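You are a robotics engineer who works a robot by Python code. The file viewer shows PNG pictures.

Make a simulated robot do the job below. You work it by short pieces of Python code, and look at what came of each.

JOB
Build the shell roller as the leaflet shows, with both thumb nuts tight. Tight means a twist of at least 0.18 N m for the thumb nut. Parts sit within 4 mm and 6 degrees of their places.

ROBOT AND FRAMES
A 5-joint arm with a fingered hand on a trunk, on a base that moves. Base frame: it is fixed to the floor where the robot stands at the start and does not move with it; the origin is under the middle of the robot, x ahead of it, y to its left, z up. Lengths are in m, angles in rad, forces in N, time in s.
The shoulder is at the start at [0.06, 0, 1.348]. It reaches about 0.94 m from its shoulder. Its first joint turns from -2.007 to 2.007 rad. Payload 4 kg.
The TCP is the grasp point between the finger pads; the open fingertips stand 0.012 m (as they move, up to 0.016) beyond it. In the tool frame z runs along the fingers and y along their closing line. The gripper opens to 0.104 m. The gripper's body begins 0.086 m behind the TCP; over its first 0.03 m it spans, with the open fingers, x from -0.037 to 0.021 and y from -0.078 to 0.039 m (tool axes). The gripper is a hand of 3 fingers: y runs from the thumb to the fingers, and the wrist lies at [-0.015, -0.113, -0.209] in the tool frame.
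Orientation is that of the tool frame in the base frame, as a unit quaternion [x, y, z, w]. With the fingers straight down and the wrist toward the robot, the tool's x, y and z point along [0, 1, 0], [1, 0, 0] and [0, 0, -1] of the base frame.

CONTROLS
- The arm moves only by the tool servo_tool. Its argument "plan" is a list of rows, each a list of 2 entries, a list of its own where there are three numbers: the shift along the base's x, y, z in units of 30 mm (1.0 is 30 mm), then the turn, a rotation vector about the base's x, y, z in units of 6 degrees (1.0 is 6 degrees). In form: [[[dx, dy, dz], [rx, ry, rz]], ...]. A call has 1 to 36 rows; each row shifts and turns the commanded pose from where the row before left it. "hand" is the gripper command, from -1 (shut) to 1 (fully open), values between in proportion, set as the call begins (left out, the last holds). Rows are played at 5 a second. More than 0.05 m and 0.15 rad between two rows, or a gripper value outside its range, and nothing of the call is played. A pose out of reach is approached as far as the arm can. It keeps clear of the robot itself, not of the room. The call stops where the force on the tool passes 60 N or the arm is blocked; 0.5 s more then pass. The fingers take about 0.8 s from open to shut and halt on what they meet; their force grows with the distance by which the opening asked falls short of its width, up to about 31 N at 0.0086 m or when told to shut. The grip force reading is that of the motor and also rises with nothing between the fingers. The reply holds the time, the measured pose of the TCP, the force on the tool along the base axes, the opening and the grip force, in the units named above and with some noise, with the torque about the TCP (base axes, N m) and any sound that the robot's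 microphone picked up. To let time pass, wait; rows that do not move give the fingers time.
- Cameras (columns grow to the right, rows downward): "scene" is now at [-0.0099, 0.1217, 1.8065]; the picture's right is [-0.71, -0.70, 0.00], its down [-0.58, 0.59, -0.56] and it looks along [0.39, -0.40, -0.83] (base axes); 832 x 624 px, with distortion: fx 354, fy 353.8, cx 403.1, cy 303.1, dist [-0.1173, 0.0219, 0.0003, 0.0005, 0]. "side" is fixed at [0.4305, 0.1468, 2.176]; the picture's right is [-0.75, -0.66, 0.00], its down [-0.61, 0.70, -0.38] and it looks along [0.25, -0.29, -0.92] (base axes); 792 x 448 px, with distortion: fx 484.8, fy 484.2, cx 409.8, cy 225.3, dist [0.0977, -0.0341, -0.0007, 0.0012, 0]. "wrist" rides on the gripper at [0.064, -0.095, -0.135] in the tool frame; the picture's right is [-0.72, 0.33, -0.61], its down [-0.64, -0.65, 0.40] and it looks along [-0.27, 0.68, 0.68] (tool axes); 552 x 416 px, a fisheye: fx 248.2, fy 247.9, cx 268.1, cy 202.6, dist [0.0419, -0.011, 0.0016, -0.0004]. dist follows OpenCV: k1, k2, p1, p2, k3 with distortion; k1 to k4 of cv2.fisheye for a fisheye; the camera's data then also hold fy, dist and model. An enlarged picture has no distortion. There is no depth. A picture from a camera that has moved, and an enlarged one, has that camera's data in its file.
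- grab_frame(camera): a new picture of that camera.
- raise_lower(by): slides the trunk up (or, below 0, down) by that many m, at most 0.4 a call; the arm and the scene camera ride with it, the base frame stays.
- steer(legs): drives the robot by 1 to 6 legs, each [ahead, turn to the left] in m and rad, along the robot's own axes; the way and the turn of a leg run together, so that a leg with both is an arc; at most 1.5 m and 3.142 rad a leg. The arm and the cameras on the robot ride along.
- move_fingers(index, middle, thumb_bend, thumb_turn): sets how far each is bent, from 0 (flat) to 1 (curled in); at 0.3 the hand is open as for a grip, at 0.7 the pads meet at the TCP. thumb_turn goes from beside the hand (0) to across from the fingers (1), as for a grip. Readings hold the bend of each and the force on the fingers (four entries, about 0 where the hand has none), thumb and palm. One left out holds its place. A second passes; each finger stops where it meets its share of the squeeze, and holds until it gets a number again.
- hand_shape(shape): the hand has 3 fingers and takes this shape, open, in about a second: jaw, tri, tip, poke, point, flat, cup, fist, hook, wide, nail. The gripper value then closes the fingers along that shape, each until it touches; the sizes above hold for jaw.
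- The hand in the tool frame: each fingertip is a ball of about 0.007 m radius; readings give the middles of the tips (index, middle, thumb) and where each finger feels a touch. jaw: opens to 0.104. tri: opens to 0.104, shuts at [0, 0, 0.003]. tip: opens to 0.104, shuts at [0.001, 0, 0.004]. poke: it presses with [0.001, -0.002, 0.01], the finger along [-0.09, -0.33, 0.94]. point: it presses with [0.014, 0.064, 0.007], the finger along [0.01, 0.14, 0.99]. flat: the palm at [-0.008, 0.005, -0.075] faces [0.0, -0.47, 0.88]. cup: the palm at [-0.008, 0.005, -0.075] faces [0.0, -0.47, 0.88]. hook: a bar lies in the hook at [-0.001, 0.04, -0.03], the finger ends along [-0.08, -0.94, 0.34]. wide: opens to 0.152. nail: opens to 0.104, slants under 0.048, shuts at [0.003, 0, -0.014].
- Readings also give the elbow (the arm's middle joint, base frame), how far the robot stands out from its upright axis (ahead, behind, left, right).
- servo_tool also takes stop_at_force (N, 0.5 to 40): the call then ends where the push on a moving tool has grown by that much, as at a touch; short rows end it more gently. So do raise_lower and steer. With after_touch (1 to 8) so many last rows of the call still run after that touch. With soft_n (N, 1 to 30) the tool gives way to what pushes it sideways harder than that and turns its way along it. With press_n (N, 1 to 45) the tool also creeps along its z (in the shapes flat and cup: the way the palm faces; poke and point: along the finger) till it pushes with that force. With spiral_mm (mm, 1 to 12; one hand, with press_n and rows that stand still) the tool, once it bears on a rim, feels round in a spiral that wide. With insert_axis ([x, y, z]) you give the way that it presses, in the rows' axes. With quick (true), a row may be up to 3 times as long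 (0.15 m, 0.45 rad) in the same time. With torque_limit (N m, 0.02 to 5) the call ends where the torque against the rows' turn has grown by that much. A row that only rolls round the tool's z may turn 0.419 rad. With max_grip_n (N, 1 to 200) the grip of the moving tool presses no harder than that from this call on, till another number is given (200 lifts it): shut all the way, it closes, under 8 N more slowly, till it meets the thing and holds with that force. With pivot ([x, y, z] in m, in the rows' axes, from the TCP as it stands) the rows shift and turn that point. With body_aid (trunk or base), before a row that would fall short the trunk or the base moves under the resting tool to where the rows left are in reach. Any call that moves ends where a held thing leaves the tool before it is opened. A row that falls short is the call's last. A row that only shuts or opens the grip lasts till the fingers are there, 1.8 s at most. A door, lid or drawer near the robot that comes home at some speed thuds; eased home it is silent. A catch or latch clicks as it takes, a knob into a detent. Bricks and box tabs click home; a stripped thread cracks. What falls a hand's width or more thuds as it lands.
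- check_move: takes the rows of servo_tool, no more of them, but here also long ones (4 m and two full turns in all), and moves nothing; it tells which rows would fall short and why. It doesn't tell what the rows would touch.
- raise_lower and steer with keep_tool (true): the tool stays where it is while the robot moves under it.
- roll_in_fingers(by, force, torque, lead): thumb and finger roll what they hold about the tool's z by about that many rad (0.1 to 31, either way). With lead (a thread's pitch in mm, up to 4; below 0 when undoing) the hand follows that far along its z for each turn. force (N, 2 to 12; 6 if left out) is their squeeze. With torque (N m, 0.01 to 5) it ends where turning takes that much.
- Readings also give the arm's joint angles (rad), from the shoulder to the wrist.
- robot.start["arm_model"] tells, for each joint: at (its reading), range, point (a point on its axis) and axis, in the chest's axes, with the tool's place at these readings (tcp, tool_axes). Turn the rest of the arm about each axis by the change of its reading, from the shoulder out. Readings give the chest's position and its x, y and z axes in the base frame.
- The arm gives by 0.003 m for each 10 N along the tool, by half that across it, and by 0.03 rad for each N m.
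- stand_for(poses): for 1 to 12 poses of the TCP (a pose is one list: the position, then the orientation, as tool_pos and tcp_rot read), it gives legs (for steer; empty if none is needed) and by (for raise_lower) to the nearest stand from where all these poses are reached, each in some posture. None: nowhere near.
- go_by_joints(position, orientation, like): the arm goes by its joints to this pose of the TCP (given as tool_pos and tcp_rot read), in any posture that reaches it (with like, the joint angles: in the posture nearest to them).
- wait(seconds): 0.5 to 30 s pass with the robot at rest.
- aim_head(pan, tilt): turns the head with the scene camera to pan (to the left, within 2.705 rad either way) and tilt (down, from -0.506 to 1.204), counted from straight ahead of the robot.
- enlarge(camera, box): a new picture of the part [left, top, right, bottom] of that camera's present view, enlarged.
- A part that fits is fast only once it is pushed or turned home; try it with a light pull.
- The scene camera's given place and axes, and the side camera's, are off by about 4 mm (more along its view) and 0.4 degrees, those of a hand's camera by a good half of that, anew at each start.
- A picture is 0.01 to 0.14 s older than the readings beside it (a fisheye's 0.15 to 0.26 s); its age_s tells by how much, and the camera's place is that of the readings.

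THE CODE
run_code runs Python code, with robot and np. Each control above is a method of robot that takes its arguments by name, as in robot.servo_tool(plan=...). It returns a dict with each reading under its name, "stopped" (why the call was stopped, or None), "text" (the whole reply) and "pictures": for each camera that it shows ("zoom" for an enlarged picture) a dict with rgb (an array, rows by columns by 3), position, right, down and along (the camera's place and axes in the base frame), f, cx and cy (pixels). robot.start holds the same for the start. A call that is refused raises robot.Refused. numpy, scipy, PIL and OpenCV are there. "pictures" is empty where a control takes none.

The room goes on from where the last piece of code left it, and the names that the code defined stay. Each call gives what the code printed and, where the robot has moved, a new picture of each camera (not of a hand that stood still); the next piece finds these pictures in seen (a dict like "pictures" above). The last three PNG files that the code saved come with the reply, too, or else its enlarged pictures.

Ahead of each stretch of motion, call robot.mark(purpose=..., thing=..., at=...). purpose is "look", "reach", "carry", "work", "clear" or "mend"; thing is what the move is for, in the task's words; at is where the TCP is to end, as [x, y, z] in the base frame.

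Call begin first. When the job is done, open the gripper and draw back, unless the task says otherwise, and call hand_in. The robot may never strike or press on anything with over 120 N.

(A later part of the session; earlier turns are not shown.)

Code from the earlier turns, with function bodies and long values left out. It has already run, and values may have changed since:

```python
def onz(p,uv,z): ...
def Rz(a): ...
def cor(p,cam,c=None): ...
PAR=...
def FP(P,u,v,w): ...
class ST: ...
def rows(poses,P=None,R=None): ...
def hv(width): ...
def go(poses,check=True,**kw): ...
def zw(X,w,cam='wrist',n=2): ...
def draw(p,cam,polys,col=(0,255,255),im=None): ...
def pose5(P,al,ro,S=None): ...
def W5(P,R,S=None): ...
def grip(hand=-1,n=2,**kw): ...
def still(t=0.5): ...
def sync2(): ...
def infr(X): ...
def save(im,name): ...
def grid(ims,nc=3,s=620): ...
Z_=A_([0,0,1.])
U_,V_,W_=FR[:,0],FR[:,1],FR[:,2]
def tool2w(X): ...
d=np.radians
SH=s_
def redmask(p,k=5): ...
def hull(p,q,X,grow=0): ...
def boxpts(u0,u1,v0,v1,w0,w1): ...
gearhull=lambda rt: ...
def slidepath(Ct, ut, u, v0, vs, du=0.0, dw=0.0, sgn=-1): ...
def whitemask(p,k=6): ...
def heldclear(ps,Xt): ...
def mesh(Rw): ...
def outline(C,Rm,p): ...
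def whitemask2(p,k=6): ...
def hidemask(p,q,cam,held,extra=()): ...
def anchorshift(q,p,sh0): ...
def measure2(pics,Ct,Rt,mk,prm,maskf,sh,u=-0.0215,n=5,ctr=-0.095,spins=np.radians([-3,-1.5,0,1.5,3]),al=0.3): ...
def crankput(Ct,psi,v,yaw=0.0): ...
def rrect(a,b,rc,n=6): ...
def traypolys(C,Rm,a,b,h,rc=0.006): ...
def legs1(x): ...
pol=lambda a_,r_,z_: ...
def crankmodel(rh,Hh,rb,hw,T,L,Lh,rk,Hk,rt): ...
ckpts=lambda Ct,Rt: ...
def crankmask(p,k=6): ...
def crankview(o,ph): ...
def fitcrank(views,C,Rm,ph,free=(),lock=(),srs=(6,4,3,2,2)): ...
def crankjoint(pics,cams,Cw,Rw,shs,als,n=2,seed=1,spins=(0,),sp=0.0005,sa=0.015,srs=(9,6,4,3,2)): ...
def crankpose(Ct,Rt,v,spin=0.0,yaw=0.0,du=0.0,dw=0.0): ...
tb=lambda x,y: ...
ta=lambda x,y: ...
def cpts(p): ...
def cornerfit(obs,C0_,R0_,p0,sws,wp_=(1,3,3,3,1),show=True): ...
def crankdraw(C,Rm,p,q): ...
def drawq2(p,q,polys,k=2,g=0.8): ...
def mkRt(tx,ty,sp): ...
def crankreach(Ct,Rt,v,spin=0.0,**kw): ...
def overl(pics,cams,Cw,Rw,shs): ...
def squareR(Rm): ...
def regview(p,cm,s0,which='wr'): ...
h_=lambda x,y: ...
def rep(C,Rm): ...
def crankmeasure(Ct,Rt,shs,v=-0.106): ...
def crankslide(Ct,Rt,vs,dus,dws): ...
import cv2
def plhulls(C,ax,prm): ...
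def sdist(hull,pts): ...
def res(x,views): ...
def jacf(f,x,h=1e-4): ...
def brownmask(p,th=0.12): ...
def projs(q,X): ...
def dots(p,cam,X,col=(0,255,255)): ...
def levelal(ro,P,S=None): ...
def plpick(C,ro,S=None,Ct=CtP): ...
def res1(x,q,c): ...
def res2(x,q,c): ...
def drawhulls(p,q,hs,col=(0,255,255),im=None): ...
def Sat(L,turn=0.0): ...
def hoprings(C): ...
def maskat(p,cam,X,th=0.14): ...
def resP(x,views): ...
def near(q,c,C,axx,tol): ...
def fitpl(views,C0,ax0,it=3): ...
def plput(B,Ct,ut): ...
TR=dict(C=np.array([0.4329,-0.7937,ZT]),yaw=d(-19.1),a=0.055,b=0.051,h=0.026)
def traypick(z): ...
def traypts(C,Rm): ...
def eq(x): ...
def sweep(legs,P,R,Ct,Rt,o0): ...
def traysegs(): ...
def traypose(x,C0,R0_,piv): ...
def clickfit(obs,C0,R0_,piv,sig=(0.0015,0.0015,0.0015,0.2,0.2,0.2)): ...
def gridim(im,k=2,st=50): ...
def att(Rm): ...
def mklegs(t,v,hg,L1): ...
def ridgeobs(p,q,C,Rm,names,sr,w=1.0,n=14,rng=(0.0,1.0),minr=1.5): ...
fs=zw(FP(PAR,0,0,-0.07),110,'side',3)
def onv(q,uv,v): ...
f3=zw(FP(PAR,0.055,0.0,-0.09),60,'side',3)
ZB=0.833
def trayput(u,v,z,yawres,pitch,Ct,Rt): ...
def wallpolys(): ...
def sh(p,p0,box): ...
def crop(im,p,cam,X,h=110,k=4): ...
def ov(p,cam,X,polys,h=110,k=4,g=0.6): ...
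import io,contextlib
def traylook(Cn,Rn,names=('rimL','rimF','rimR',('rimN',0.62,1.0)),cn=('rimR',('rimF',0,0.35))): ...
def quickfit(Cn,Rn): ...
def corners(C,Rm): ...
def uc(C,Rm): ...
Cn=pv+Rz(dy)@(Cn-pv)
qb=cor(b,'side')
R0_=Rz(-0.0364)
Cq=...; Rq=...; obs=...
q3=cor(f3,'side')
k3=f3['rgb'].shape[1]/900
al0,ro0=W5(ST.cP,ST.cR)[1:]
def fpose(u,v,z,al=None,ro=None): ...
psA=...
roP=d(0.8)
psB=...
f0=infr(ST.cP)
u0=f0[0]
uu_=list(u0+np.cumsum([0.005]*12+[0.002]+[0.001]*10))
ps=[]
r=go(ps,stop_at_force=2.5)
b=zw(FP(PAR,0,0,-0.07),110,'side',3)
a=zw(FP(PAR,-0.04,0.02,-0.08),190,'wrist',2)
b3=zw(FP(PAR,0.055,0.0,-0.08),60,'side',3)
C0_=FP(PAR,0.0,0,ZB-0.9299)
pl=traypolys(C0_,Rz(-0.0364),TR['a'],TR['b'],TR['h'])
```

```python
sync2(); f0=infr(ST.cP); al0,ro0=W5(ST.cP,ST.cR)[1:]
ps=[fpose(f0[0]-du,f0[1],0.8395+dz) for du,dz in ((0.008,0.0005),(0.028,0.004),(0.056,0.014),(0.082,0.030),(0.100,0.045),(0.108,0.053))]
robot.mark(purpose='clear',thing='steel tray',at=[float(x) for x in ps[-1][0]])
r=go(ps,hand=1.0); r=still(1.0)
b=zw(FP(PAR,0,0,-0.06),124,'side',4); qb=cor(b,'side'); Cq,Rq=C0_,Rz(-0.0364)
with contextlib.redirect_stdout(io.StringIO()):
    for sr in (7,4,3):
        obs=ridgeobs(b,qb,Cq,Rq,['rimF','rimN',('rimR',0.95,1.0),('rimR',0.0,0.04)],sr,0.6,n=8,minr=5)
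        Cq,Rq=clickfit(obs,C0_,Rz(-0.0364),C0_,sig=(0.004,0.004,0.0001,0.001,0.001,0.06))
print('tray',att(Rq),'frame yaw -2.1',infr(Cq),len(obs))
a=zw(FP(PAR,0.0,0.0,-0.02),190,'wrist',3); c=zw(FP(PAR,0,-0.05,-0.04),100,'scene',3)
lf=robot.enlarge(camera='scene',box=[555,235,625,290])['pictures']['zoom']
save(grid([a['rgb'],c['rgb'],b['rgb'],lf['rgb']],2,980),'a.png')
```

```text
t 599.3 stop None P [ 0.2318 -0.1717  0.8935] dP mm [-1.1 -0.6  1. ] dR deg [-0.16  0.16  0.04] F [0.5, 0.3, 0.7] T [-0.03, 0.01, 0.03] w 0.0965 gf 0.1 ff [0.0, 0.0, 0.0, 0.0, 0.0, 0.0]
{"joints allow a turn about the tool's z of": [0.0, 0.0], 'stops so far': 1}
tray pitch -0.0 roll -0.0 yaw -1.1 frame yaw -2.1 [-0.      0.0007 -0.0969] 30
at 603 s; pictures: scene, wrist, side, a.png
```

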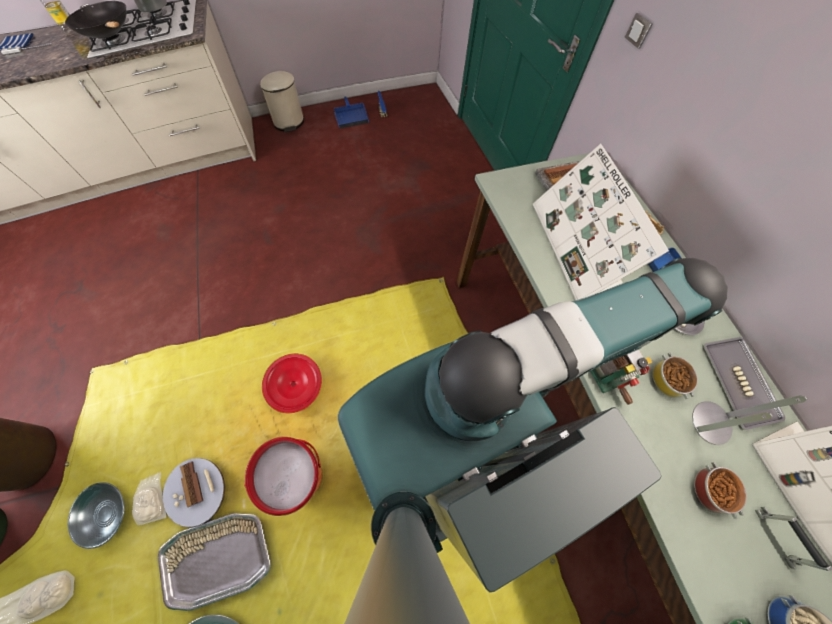

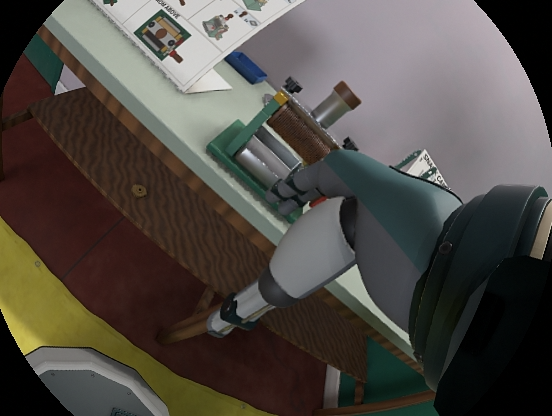

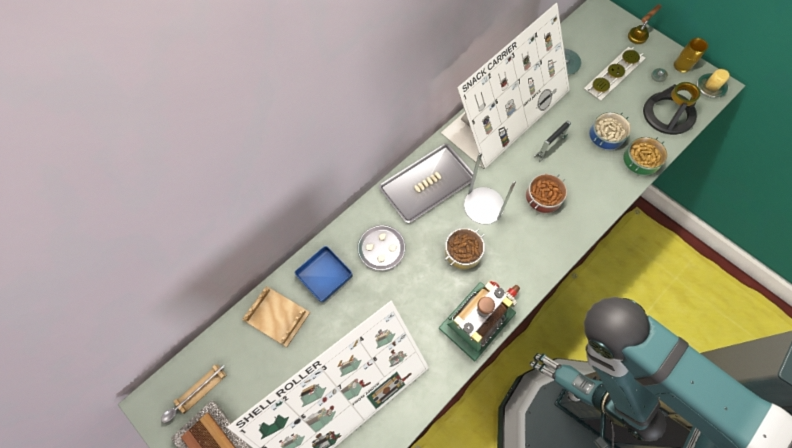

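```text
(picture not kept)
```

```python
s0=robot.start['pictures']['side']['rgb']; s1=robot.grab_frame(camera='side')['pictures']['side']['rgb']
A=cv2.resize(s0,None,fx=2,fy=2,interpolation=cv2.INTER_CUBIC)[:,200:1520]; B=cv2.resize(s1,None,fx=2,fy=2,interpolation=cv2.INTER_CUBIC)[:,200:1520]
save(np.vstack([A,B]),'a.png')
zc_=zw(FP(PAR,SH['uf'],-0.11,SH['wf']-0.03),62,'scene',3)
pls=[np.array([FP(PAR,SH['uf'],-0.092,SH['wf']-0.06),FP(PAR,SH['uf'],-0.143,SH['wf']-0.06)]),np.array([FP(PAR,SH['uf'],-0.1044,SH['wf']),FP(PAR,SH['uf'],-0.092,SH['wf']),FP(PAR,SH['uf'],-0.092,SH['wf']-0.06)])]
save(draw(zc_,'scene',pls),'b.png')
```

```text
at 608 s; pictures: a.png, b.png
```

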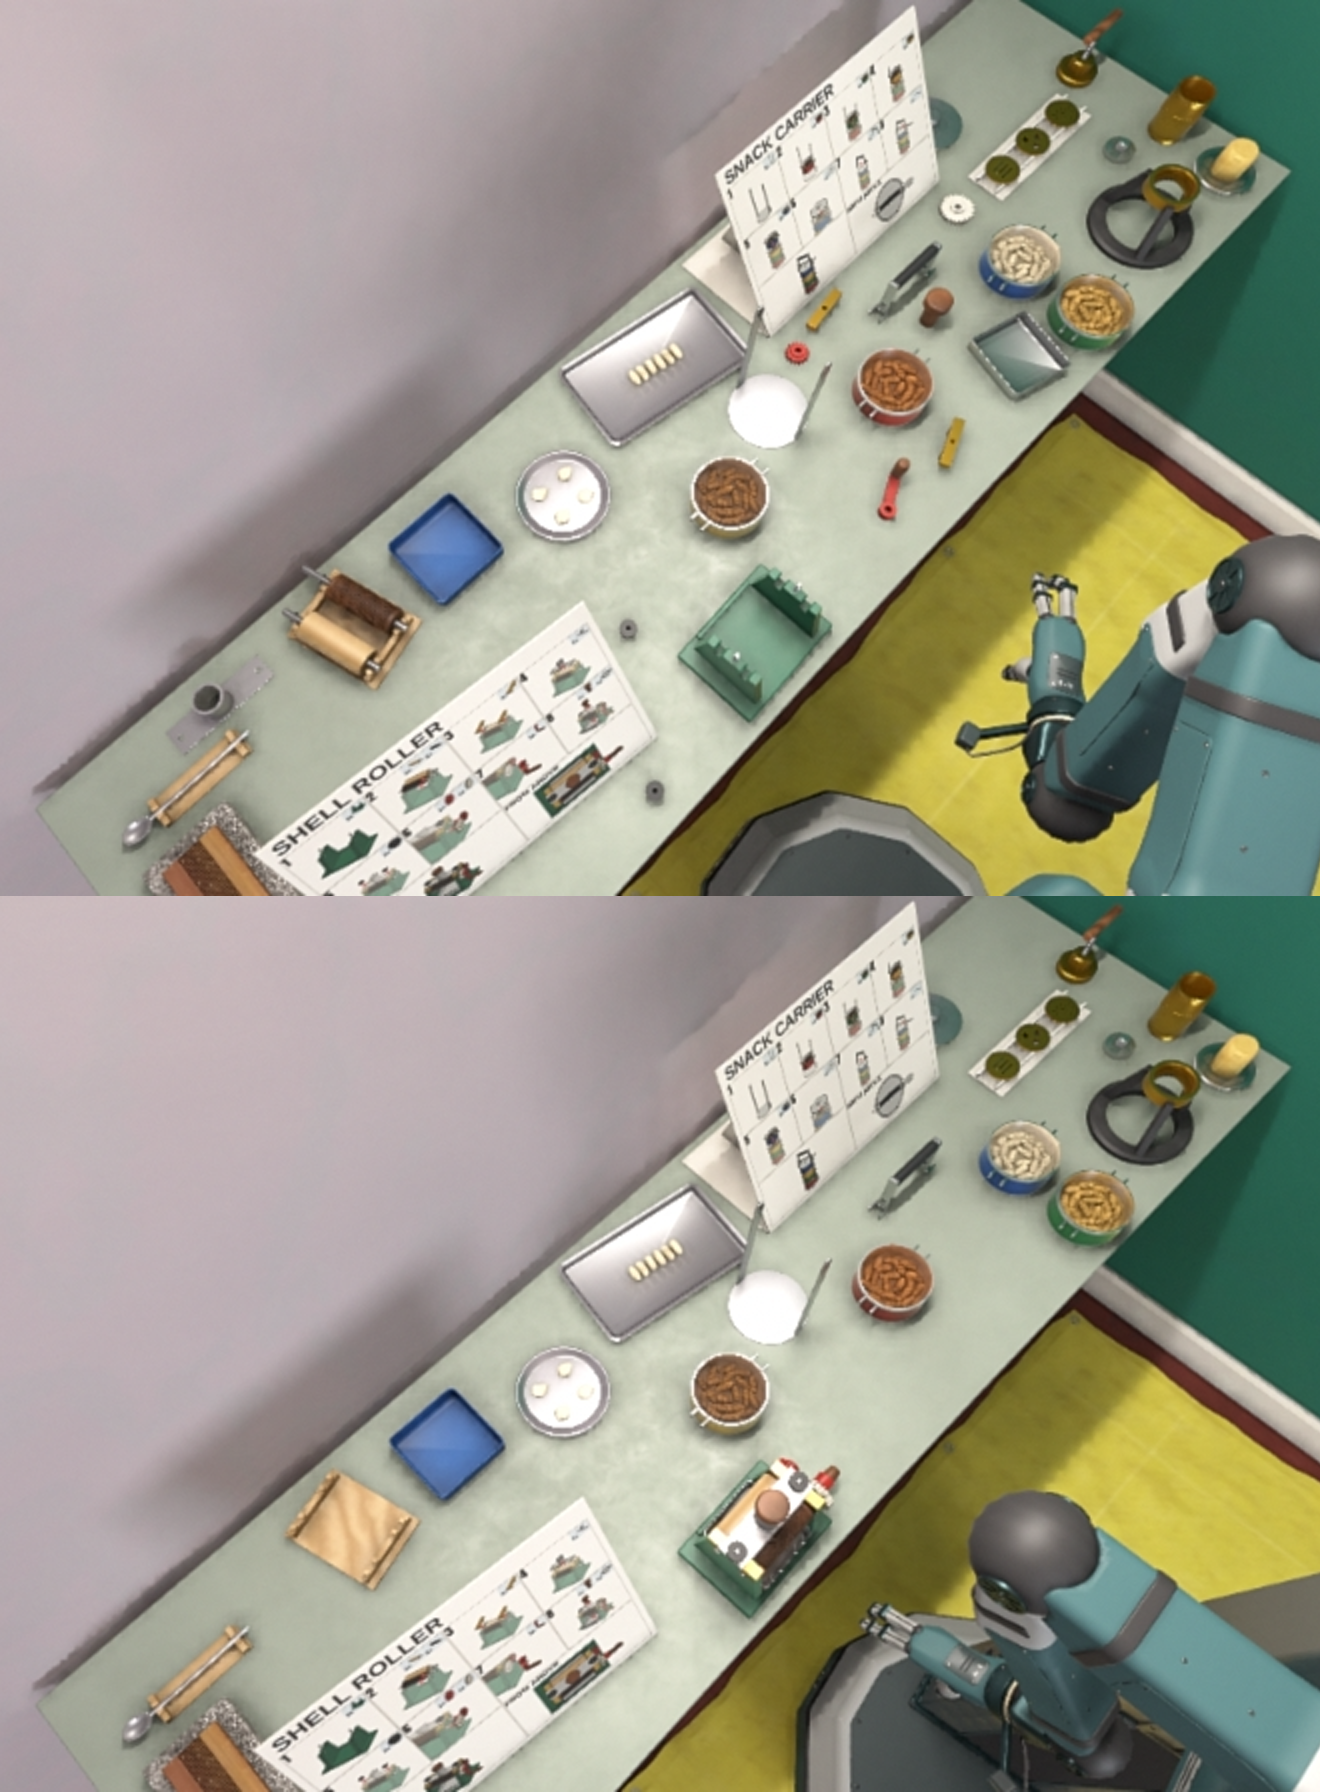

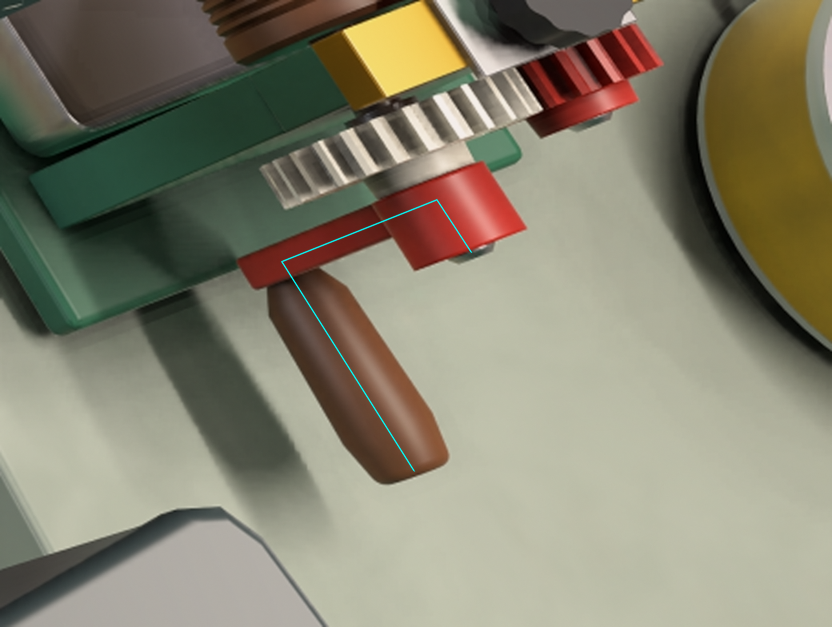

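Request:
hand_in()

```text
Handed in.
```

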